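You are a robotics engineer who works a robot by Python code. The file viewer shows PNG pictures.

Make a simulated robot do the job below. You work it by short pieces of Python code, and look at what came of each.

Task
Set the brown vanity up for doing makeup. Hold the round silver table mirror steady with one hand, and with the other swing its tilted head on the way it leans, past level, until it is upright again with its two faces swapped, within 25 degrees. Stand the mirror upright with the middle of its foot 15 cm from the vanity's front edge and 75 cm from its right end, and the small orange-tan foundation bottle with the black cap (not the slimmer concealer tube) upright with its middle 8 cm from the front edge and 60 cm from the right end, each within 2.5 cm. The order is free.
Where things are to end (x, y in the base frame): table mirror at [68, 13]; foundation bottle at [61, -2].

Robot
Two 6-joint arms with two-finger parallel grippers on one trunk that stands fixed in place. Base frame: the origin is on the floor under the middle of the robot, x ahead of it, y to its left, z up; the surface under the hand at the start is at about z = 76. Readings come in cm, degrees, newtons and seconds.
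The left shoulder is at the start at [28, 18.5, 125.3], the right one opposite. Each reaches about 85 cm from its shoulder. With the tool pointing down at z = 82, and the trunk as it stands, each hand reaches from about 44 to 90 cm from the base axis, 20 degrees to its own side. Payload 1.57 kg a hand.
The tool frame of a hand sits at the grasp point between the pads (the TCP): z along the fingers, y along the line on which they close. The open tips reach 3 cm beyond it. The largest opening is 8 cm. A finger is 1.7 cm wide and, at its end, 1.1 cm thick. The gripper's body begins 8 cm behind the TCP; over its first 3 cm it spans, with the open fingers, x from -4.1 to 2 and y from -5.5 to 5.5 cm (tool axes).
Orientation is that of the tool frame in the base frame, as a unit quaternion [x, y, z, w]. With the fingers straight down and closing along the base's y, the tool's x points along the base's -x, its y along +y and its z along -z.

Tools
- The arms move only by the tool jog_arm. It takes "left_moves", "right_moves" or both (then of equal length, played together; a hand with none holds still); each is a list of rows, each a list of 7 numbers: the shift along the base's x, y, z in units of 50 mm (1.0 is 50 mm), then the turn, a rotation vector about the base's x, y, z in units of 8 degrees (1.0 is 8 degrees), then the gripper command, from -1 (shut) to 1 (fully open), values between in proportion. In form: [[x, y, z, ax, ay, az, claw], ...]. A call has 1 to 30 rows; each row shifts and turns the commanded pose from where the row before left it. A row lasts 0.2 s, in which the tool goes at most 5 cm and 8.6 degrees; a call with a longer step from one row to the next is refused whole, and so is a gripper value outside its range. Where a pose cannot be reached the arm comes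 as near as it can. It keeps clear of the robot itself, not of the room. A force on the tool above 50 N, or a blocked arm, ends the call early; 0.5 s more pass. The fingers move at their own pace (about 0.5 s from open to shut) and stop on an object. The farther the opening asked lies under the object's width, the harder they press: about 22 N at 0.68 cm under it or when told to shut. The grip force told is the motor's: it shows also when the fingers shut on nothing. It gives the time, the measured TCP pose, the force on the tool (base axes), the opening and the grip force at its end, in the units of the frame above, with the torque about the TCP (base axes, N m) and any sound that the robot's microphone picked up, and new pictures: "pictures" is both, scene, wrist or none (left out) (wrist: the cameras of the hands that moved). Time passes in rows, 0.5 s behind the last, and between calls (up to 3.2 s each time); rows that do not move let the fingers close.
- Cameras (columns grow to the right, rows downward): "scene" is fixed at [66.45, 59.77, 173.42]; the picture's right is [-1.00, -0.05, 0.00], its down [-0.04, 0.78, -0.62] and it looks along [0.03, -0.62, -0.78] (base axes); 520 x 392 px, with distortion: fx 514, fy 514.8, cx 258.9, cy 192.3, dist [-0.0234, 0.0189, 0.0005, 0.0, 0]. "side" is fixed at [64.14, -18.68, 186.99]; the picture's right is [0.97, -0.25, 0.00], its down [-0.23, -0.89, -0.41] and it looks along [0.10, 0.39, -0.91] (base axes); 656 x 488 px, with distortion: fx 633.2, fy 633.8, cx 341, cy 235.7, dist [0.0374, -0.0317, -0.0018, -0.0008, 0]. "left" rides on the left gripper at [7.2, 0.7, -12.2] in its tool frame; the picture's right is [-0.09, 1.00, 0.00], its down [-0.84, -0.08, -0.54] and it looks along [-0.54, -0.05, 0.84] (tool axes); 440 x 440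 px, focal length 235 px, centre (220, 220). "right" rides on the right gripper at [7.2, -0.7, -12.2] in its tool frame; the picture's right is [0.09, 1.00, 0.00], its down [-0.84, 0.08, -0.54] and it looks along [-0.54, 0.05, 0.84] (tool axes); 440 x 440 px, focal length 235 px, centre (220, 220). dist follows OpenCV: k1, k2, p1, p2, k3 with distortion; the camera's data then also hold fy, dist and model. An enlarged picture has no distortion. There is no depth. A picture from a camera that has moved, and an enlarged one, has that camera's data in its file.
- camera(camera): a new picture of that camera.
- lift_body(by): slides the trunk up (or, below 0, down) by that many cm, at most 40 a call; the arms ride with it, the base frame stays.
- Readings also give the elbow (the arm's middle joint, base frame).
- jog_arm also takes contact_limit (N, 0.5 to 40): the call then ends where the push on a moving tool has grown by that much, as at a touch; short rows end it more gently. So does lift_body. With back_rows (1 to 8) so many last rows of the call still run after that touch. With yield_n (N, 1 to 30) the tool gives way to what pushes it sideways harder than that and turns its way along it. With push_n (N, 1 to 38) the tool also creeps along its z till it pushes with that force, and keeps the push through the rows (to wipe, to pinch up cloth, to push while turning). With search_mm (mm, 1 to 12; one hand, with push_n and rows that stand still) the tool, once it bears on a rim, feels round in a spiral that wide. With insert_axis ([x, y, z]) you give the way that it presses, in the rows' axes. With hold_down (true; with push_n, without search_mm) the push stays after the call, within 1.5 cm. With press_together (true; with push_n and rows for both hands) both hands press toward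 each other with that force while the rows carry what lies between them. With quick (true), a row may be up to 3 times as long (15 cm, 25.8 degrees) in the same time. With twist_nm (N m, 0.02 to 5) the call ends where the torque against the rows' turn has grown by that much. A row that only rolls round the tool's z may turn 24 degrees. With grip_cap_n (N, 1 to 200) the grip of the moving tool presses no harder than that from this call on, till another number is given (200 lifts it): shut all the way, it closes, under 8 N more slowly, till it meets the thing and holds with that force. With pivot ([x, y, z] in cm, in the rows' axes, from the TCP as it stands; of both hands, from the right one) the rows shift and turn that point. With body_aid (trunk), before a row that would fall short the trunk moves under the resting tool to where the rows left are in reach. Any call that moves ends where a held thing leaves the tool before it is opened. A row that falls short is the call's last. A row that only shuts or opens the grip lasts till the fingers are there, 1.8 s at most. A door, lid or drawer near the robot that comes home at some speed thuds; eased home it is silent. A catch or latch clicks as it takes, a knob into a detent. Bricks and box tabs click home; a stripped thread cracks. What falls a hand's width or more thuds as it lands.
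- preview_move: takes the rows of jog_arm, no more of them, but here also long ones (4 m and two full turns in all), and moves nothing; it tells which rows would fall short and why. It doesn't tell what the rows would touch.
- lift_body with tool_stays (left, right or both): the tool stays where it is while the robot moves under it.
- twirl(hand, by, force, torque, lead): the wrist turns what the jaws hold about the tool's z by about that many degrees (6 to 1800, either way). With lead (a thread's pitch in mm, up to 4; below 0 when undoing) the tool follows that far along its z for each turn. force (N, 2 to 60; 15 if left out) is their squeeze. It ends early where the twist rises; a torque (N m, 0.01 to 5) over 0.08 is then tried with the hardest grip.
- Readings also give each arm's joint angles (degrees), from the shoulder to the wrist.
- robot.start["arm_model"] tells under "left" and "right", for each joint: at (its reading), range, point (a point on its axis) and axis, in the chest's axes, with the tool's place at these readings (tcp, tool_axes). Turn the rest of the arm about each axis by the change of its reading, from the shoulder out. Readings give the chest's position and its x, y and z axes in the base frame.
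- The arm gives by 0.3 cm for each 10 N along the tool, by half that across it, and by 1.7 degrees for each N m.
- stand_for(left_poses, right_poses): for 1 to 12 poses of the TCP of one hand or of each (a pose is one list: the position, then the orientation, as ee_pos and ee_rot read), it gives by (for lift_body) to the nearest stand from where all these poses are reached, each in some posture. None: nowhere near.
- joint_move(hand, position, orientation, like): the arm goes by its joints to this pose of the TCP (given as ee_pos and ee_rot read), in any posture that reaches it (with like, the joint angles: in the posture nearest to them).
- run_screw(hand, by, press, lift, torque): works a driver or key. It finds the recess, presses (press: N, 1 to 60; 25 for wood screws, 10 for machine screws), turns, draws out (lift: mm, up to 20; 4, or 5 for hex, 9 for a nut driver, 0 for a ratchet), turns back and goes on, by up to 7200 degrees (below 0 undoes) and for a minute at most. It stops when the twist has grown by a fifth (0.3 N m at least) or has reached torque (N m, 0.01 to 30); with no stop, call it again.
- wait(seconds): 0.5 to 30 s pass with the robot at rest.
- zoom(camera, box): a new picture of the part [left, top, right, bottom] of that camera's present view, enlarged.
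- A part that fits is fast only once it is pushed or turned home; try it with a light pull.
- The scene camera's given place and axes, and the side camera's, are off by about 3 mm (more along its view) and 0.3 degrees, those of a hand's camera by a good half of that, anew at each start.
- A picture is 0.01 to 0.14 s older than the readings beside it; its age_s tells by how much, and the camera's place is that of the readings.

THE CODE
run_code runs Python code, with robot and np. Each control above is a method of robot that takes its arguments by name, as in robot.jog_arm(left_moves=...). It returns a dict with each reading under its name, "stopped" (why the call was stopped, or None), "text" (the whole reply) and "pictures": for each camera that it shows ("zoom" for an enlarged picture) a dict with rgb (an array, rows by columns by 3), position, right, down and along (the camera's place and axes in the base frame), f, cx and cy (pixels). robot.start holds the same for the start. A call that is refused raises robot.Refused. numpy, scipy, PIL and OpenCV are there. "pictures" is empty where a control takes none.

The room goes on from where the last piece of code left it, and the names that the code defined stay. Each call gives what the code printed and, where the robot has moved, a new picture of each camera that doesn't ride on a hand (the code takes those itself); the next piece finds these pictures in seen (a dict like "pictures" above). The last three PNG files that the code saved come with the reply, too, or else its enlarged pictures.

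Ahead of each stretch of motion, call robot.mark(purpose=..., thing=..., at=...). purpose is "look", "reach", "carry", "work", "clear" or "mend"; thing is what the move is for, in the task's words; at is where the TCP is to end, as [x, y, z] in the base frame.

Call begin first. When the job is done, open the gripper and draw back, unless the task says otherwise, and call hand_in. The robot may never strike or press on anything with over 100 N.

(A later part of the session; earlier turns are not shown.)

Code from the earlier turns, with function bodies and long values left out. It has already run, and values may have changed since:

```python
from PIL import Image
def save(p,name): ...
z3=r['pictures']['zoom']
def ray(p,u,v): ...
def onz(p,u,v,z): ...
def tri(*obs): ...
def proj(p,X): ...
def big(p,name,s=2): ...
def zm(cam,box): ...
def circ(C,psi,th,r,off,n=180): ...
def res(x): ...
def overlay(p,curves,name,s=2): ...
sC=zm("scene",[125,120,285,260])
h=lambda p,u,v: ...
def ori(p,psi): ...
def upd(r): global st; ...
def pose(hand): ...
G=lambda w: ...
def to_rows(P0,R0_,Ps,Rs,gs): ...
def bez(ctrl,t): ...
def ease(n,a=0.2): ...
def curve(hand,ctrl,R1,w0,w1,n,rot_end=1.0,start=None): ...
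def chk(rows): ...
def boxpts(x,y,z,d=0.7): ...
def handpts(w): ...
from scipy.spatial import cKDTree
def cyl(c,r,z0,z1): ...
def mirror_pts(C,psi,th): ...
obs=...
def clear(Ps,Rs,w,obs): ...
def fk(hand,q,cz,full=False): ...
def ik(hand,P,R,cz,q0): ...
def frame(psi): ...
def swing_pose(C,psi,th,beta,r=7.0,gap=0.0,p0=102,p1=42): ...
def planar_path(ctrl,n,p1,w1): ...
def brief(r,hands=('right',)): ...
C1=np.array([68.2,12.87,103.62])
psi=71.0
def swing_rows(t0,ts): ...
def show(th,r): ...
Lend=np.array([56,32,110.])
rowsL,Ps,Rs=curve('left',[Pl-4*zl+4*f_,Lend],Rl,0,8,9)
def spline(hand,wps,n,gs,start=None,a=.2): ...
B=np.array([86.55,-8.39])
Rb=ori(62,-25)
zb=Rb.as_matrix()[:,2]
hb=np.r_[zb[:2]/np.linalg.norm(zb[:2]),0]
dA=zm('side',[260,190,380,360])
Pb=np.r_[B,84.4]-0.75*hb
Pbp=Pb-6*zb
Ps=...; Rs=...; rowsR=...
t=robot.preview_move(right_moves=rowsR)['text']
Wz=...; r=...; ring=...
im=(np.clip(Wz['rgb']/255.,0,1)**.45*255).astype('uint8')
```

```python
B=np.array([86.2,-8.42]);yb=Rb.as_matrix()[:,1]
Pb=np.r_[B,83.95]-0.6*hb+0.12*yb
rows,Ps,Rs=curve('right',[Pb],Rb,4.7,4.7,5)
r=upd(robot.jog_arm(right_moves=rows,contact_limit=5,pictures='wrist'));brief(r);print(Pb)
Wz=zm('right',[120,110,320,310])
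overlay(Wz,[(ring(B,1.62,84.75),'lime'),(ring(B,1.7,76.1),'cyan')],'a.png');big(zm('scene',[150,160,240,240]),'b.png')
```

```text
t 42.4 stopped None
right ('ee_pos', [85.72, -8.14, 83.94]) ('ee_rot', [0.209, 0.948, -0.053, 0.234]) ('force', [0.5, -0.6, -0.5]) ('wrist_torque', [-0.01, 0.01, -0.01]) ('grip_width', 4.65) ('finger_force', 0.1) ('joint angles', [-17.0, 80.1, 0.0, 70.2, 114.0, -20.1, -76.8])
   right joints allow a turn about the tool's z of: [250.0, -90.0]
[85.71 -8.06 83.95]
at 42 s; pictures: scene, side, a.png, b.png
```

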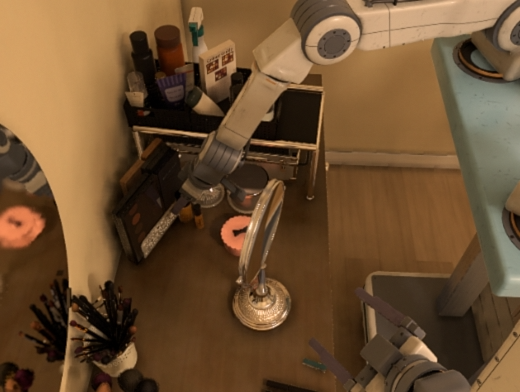

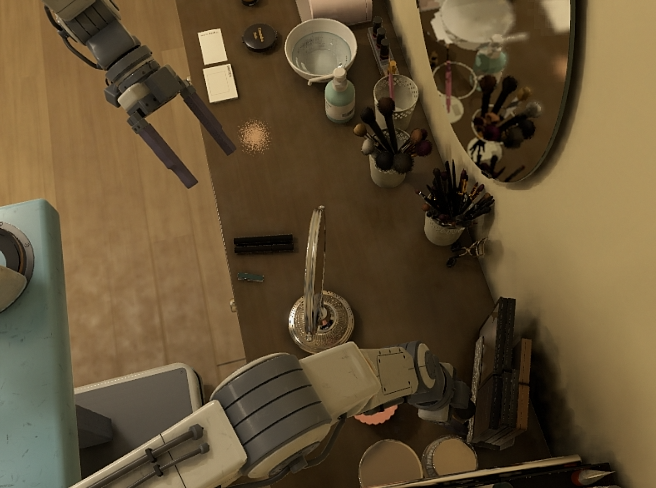

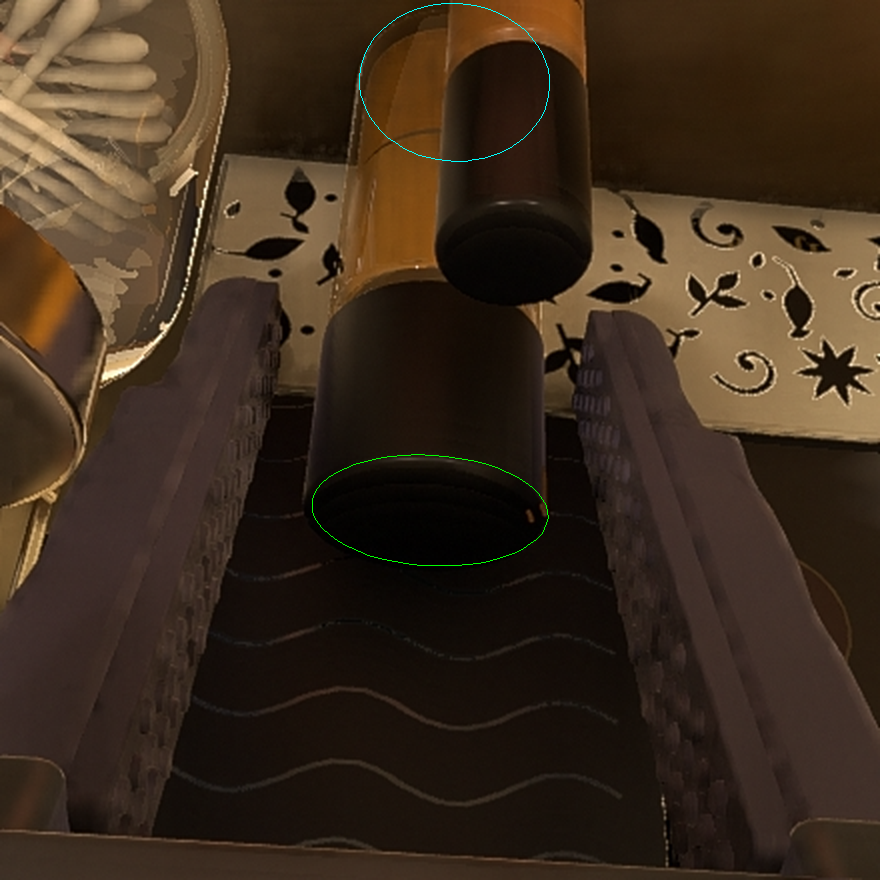

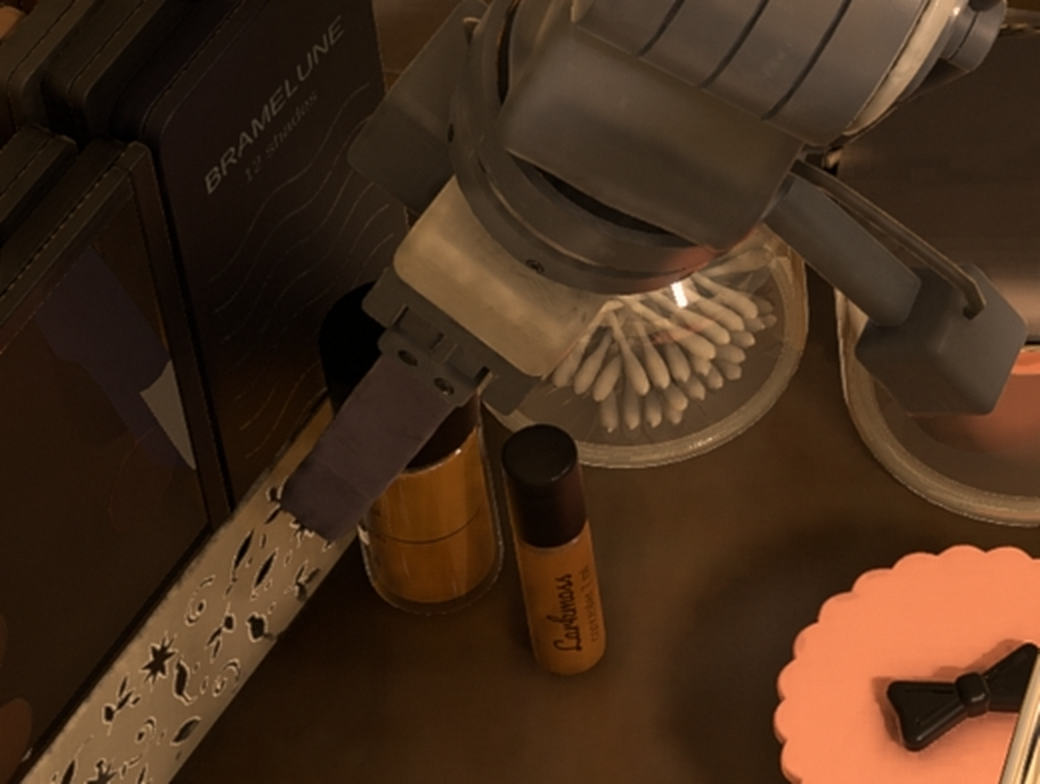

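```python
r=upd(robot.jog_arm(right_moves=[[0,0,0,0,0,0,G(2.4)],[0,0,0,0,0,0,G(2.4)]],pictures='wrist'));brief(r);Wa=r['pictures']['right'];big(Wa,'a.png')
P0,R0b=pose('right');zz=R0b.as_matrix()[:,2];pb=np.degrees(np.arcsin(-zz[2]));print(pb)
T=np.array([61.2,-2.2]);yawT=-12;Pt=np.r_[T-0.55*np.array([np.cos(np.radians(yawT)),np.sin(np.radians(yawT))]),P0[2]]
rowsC,Ps,Rs=spline('right',[[85.25,-7.9,87.5,pb,-25],[84.8,-7.8,92.8,pb,-25],[80,-8,94.4,pb,-25],[72,-8,94.2,pb,-21],[64.5,-6,93,pb,-15],[Pt[0]+.3,Pt[1]-.4,88.5,pb,yawT],[Pt[0],Pt[1],Pt[2]+1.3,pb,yawT]],24,G(2.4),a=.17)
chk(rowsC);o3={k:v for k,v in obs.items() if k!='bottle'};print(clear(Ps[3:],Rs[3:],3.3,o3))
bp=R0b.inv().apply(cyl(B+[.45,0],1.75,76,84.8)-P0)
print({k:round(float(min(cKDTree(o).query(R.apply(bp)+P)[0].min() for P,R in zip(Ps,Rs))),1) for k,o in o3.items()})
print(robot.preview_move(right_moves=rowsC)['text'])
```

```text
t 43.2 stopped None
right ('ee_pos', [85.74, -8.17, 83.92]) ('ee_rot', [0.211, 0.948, -0.051, 0.233]) ('force', [-0.3, -0.4, -0.3]) ('wrist_torque', [-0.05, 0.0, -0.02]) ('grip_width', 3.22) ('finger_force', 19.3) ('joint angles', [-16.9, 80.1, 0.0, 70.2, 114.2, -19.7, -77.0])
   right joints allow a turn about the tool's z of: [250.0, -90.0]
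62.40364897489816
24 rows; max step 2.32 max turn 1.65
{'head': (3.3, 'cam', 6), 'yoke': (2.1, 'cam', 6), 'pal': (1.6, 'fing', 0), 'rack': (4.3, 'body', 0), 'items': (6.3, 'body', 9), 'pink': (6.4, 'fing', 20), 'jar': (1.6, 'fing', 0), 'jar2': (6.6, 'fing', 0), 'conc': (2.4, 'fing', 0), 'stem': (8.7, 'fing', 20)}
{'head': 10.8, 'yoke': 9.4, 'pal': 0.6, 'rack': 6.0, 'items': 9.5, 'pink': 4.7, 'jar': 2.0, 'jar2': 1.8, 'conc': 0.7, 'stem': 8.6}
every row is in reach
at 43 s; pictures: scene, side, a.png
```

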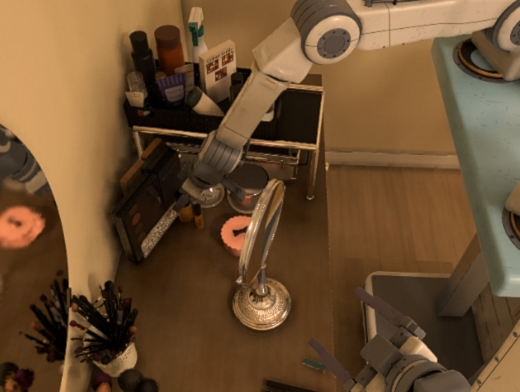

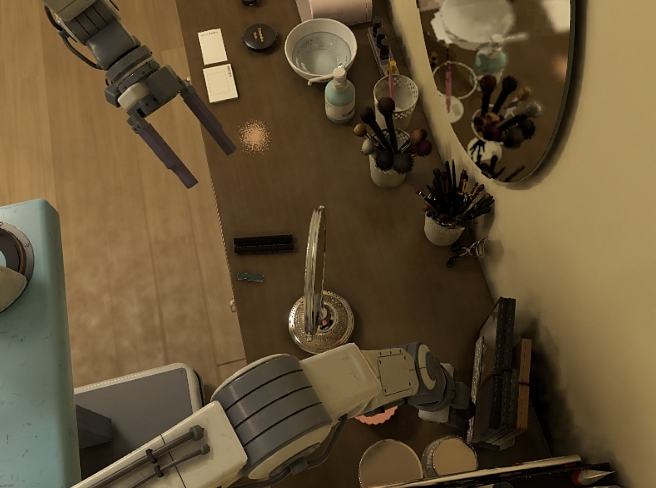

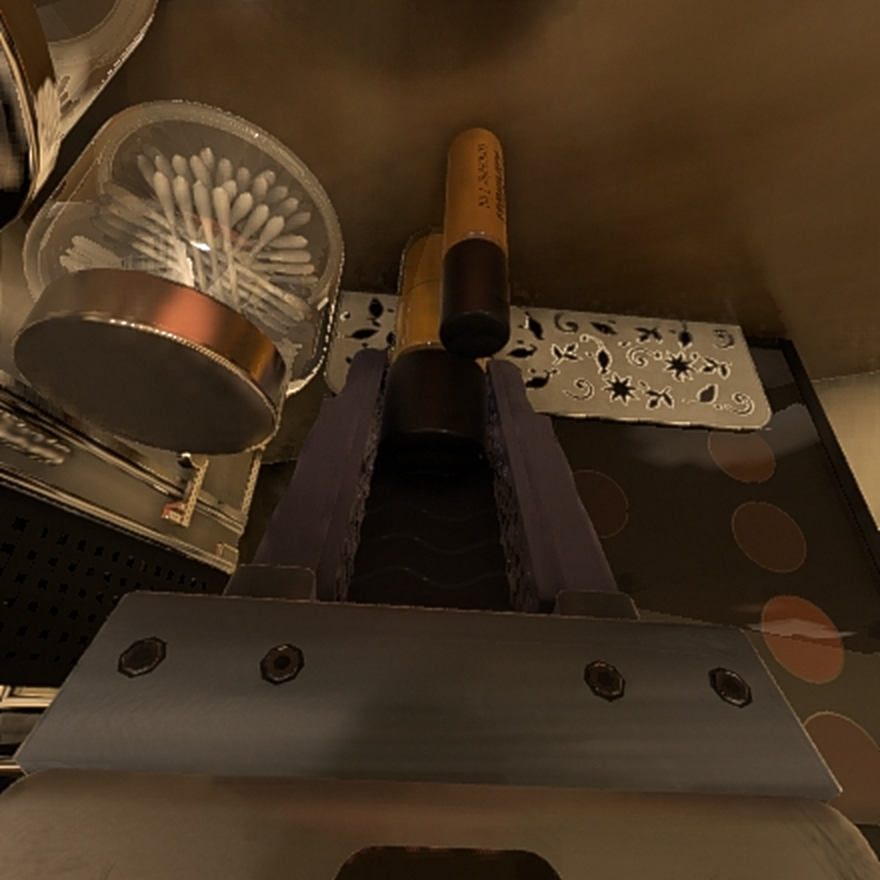

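```python
robot.mark(purpose="carry",thing="foundation bottle",at=[round(float(v),1) for v in Pt])
Pup=np.array([85.2,-8.1,94.0])
rows,Ps,Rs=curve('right',[[85.35,-8.15,86],Pup],R0b,2.2,2.2,7)
r=upd(robot.jog_arm(right_moves=rows,pictures='wrist'));brief(r);Wb=r['pictures']['right']
Image.fromarray(np.hstack([Wa['rgb'],Wb['rgb']])).resize((1760,880)).save('a.png')
```

```text
t 45.1 stopped None
right ('ee_pos', [85.11, -8.08, 94.04]) ('ee_rot', [0.21, 0.948, -0.051, 0.233]) ('force', [-0.6, -0.3, -1.7]) ('wrist_torque', [0.0, 0.01, 0.01]) ('grip_width', 3.22) ('finger_force', 19.1) ('joint angles', [-17.2, 63.9, 0.0, 83.2, 122.0, -21.4, -85.1])
   right joints allow a turn about the tool's z of: [250.0, -90.0]
at 45 s; pictures: scene, side, a.png
```

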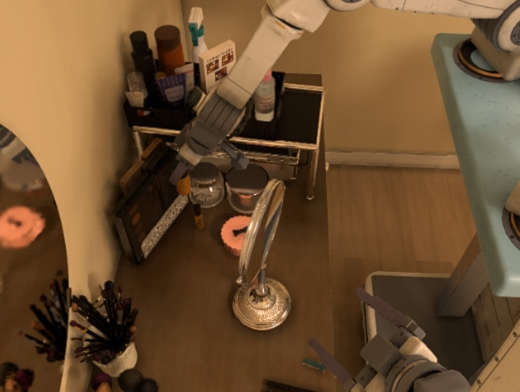

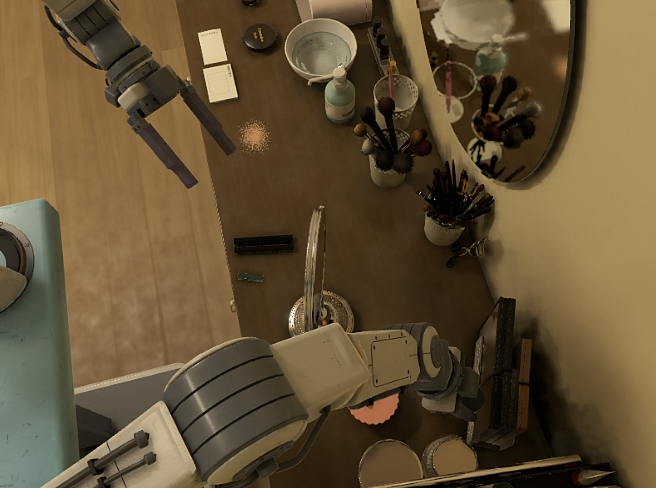

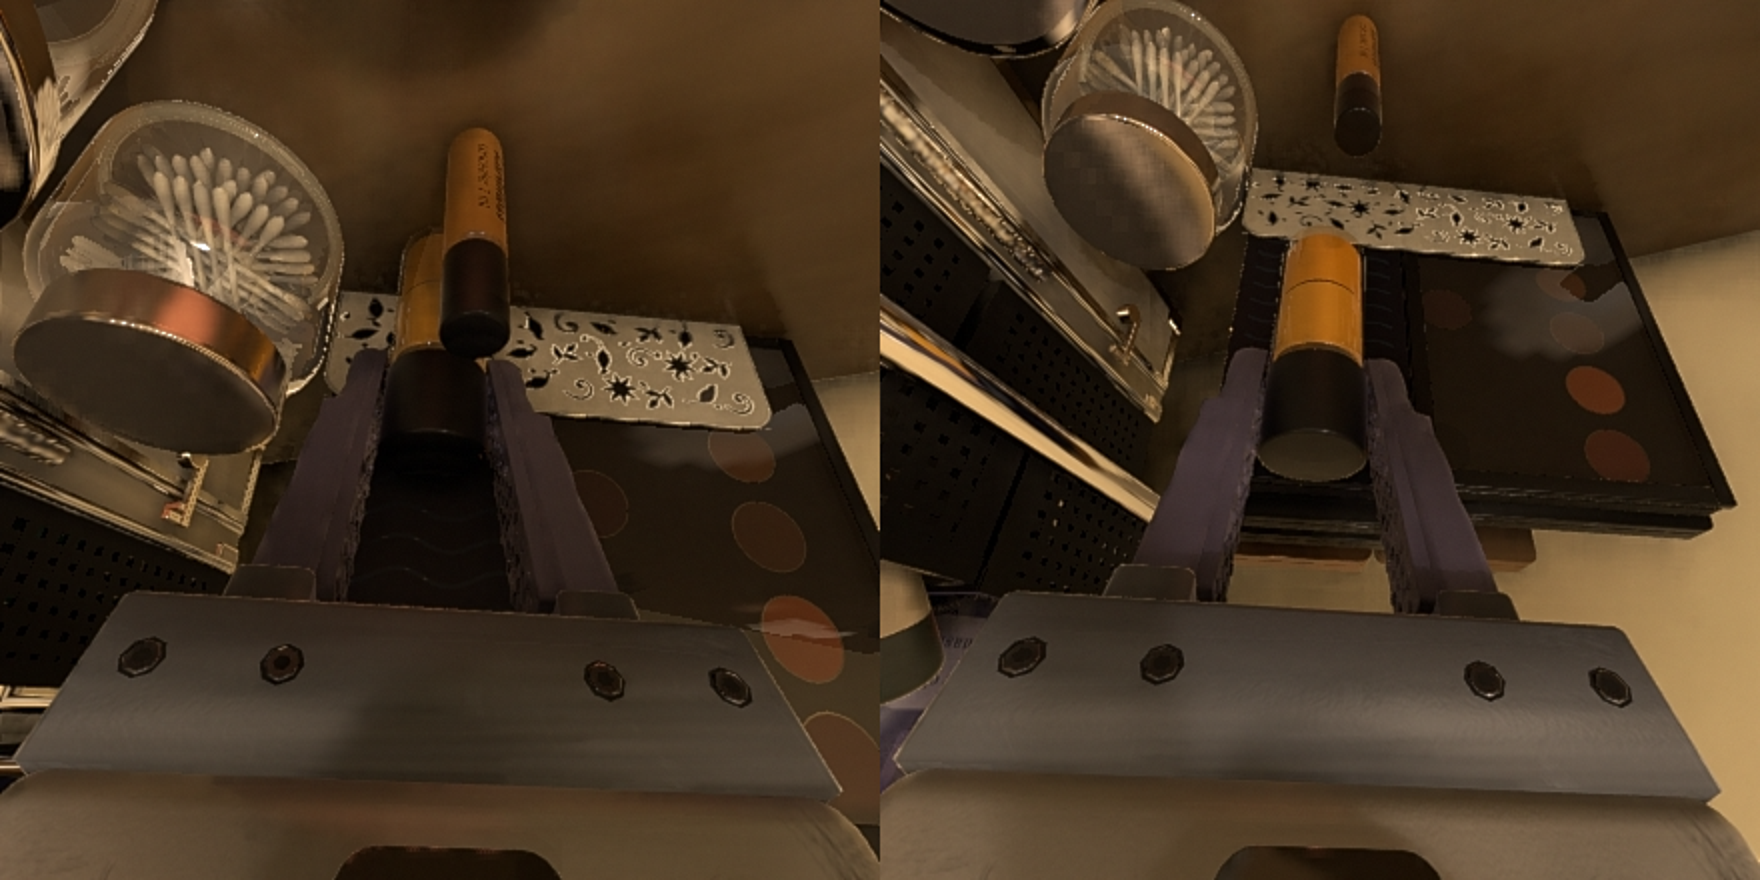

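```python
rowsC,Ps,Rs=spline('right',[[80,-8.8,94.8,pb,-24],[72,-8.7,94.6,pb,-20],[64.5,-6.5,93.3,pb,-15],[Pt[0]+.3,Pt[1]-.4,88.5,pb,yawT],[Pt[0],Pt[1],Pt[2]+1.2,pb,yawT]],18,G(2.2),a=.2)
chk(rowsC);print(clear(Ps,Rs,3.3,o3))
t=robot.preview_move(right_moves=rowsC)['text'];print(t)
if 'every row' in t:
    r=upd(robot.jog_arm(right_moves=rowsC));brief(r);print(Pt)
    if not r['stopped']:
        dz=r['right_ee_pos'][2]-Pt[2]+0.12
        r=upd(robot.jog_arm(right_moves=[[0,0,-dz*k/5,0,0,0,G(2.2)] for k in(.32,.28,.2,.12,.08,0,0)],contact_limit=4,pictures='wrist'));brief(r)
        Image.fromarray(np.hstack([Wb['rgb'],r['pictures']['right']['rgb']])).resize((1760,880)).save('a.png')
```

```text
18 rows; max step 2.43 max turn 1.48
{'head': (3.8, 'body', 13), 'yoke': (2.6, 'body', 12), 'pal': (1.9, 'fing', 0), 'rack': (3.8, 'fing', 3), 'items': (5.5, 'body', 6), 'pink': (6.4, 'fing', 17), 'jar': (6.4, 'fing', 0), 'jar2': (7.0, 'fing', 8), 'conc': (7.1, 'fing', 1), 'stem': (8.7, 'fing', 17)}
every row is in reach
t 49.2 stopped None
right ('ee_pos', [60.71, -2.14, 85.13]) ('ee_rot', [0.102, 0.966, -0.024, 0.238]) ('force', [0.6, -0.3, -1.4]) ('wrist_torque', [0.01, 0.03, 0.02]) ('grip_width', 3.22) ('finger_force', 19.0) ('joint angles', [-39.5, 68.1, 0.0, 124.3, 37.5, -36.5, 16.4])
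   right joints allow a turn about the tool's z of: [150.0, -190.0]
[60.66 -2.09 83.92]
t 51.1 stopped stopped in row 7 (right hand): the force on the tool changed by as much as was asked; the commanded pose now lies on the row's line, as far along as the tool got
right ('ee_pos', [60.71, -2.19, 83.84]) ('ee_rot', [0.102, 0.966, -0.025, 0.237]) ('force', [-0.3, 0.0, 1.8]) ('wrist_torque', [-0.04, 0.03, -0.02]) ('grip_width', 3.22) ('finger_force', 19.0) ('joint angles', [-39.5, 70.3, 0.0, 122.6, 37.2, -36.9, 16.8])
   right joints allow a turn about the tool's z of: [150.0, -190.0]
   stopped in row 7 (right hand): the force on the tool changed by as much as was asked; the commanded pose now lies on the row's line, as far along as the tool got
at 51 s; pictures: scene, side, a.png
```

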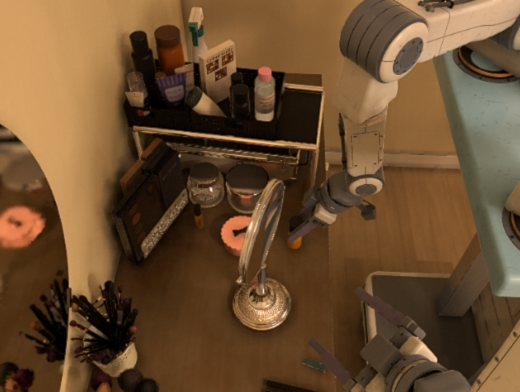

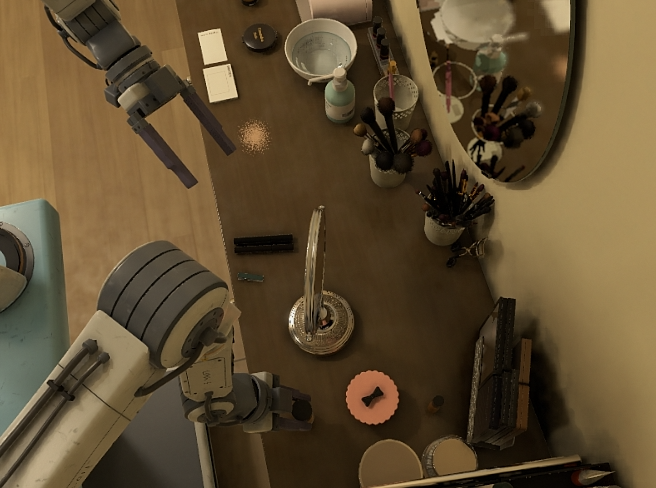

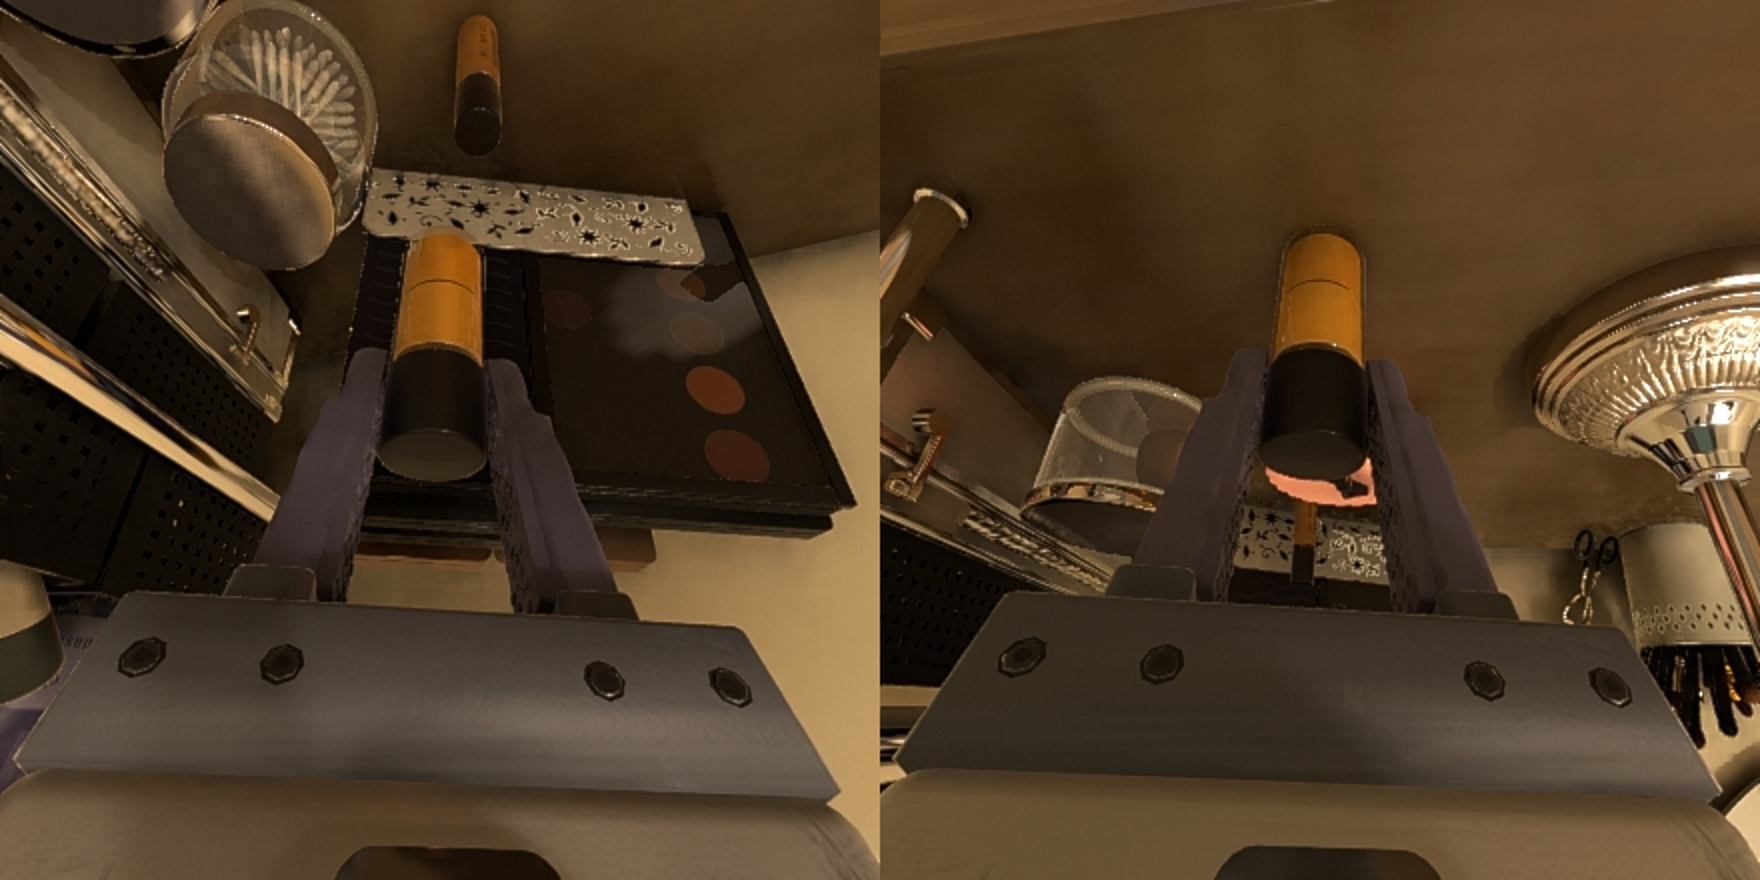

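```python
P,R=pose('right');zt=R.as_matrix()[:,2]
Pe=np.array([53.5,-3.0,97.5])
rows,Ps,Rs=curve('right',[P-8*zt,Pe],R,6.5,8,7)
chk(rows);print(clear(Ps,Rs,8,dict(o3,bottle=cyl(T,1.7,76,84.8))))
t=robot.preview_move(right_moves=rows)['text'];print(t)
if 'every row' in t:
    robot.mark(purpose="clear",thing="foundation bottle",at=[float(v) for v in Pe])
    r=upd(robot.jog_arm(right_moves=[[0,0,0,0,0,0,G(6.5)]]+rows,pictures='wrist'));brief(r)
    We=r['pictures']['right']
    cv=[(ring([61,-2],1.65,84.8),'lime'),(ring([68,13],6,77),'lime')]
    overlay(We,cv,'a.png')
    sF=zm('scene',[150,150,350,340]);overlay(sF,cv+[(circ(C1,psi,180,8.5,.7),'cyan')],'b.png')
    dF=zm('side',[240,190,520,470]);overlay(dF,cv+[(circ(C1+[.3,0,0],psi,180,8.5,-.7),'cyan')],'c.png')
```

```text
7 rows; max step 2.72 max turn 0.0
{'head': (5.8, 'body', 0), 'yoke': (5.2, 'body', 0), 'pal': (99,), 'rack': (8.0, 'fing', 5), 'items': (12.8, 'body', 0), 'pink': (6.8, 'fing', 0), 'jar': (99,), 'jar2': (8.6, 'fing', 0), 'conc': (99,), 'stem': (6.6, 'fing', 0), 'bottle': (2.1, 'fing', 1)}
every row is in reach
t 53.6 stopped None
right ('ee_pos', [53.4, -2.83, 97.39]) ('ee_rot', [0.101, 0.966, -0.025, 0.237]) ('force', [0.8, -0.3, -0.2]) ('wrist_torque', [-0.01, 0.0, 0.0]) ('grip_width', 7.75) ('finger_force', 0.1) ('joint angles', [-49.3, 43.5, 0.0, 146.8, 47.1, -33.6, 16.3])
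   right joints allow a turn about the tool's z of: [150.0, -180.0]
at 54 s; pictures: scene, side, a.png, b.png, c.png
```

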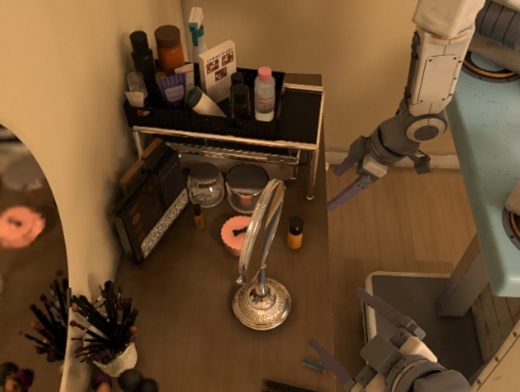

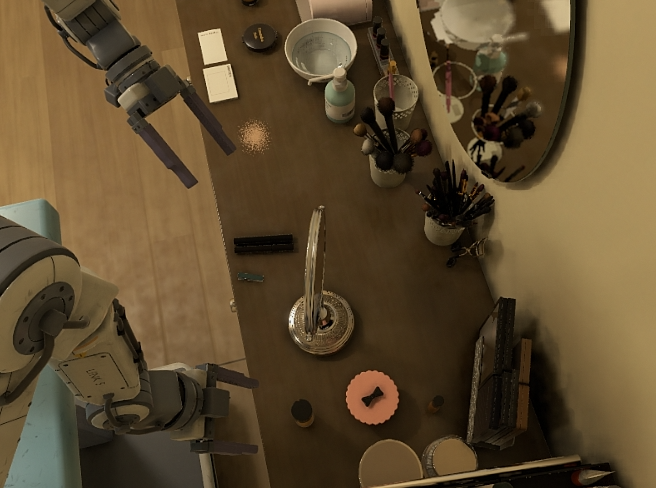

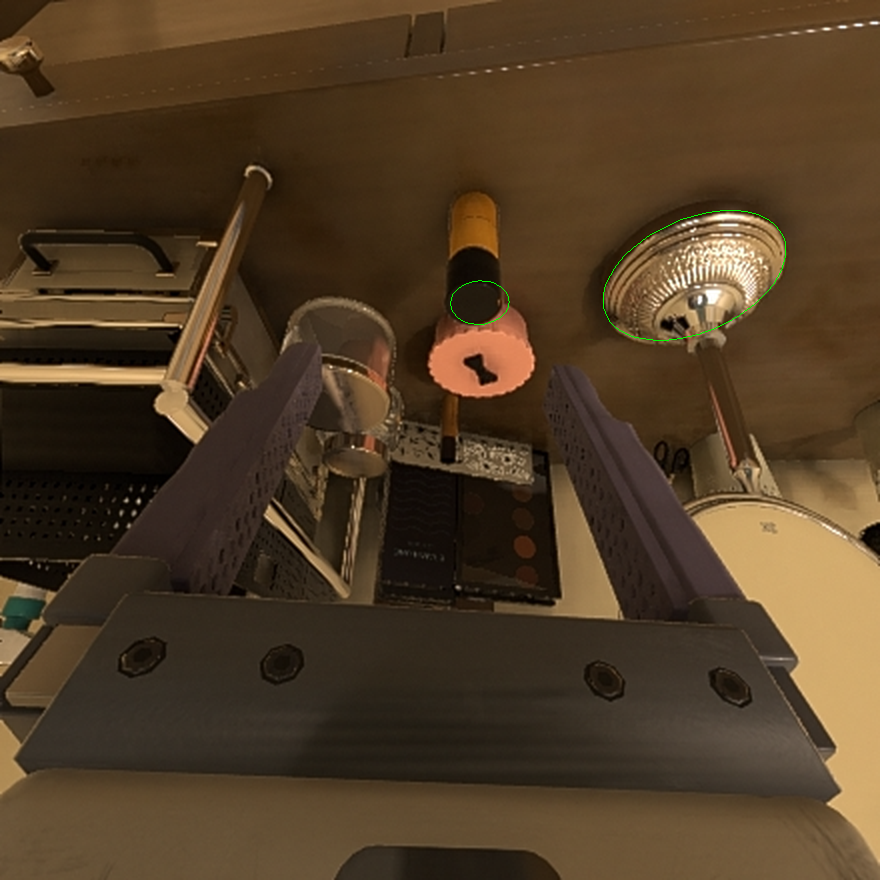

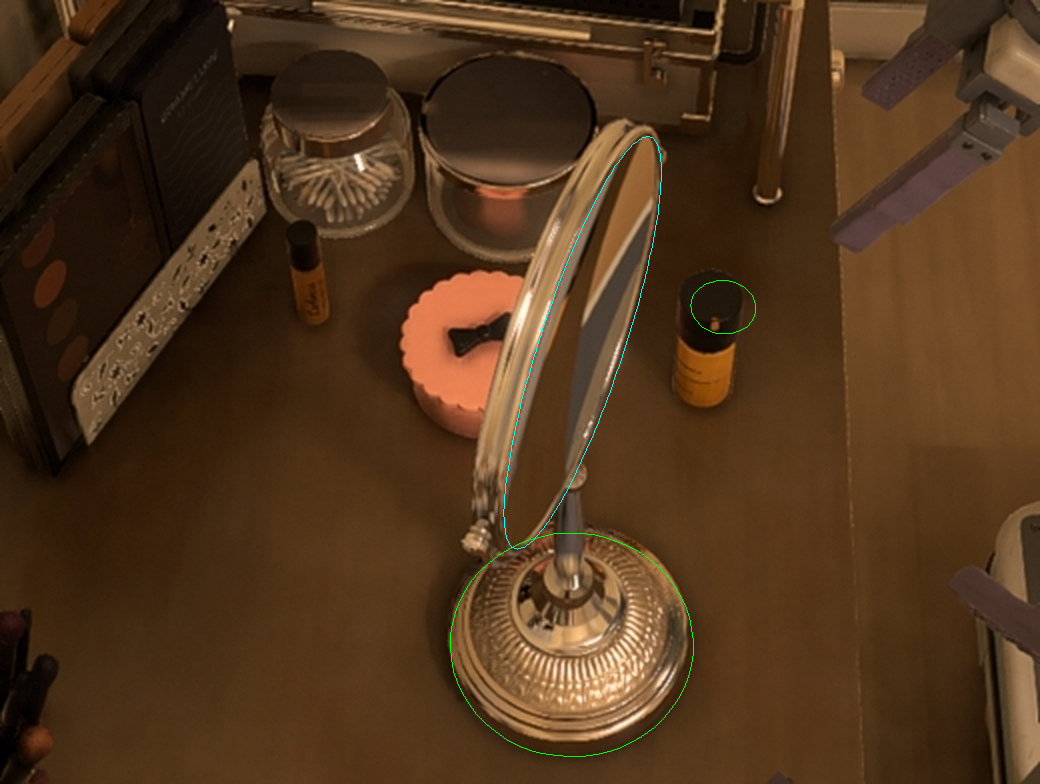

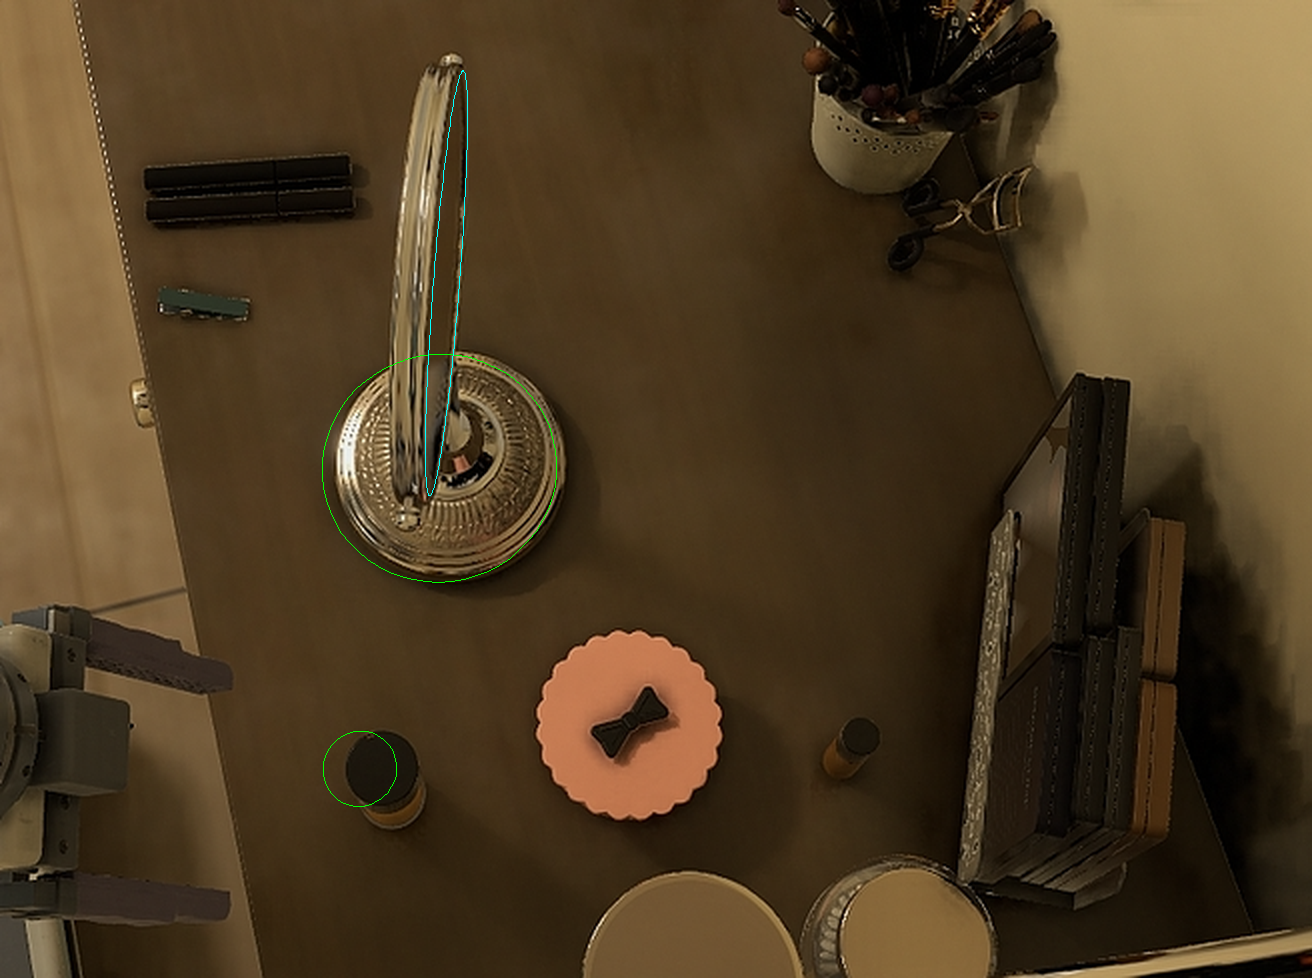

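Request:
hand_in()

```text
Handed in.
```

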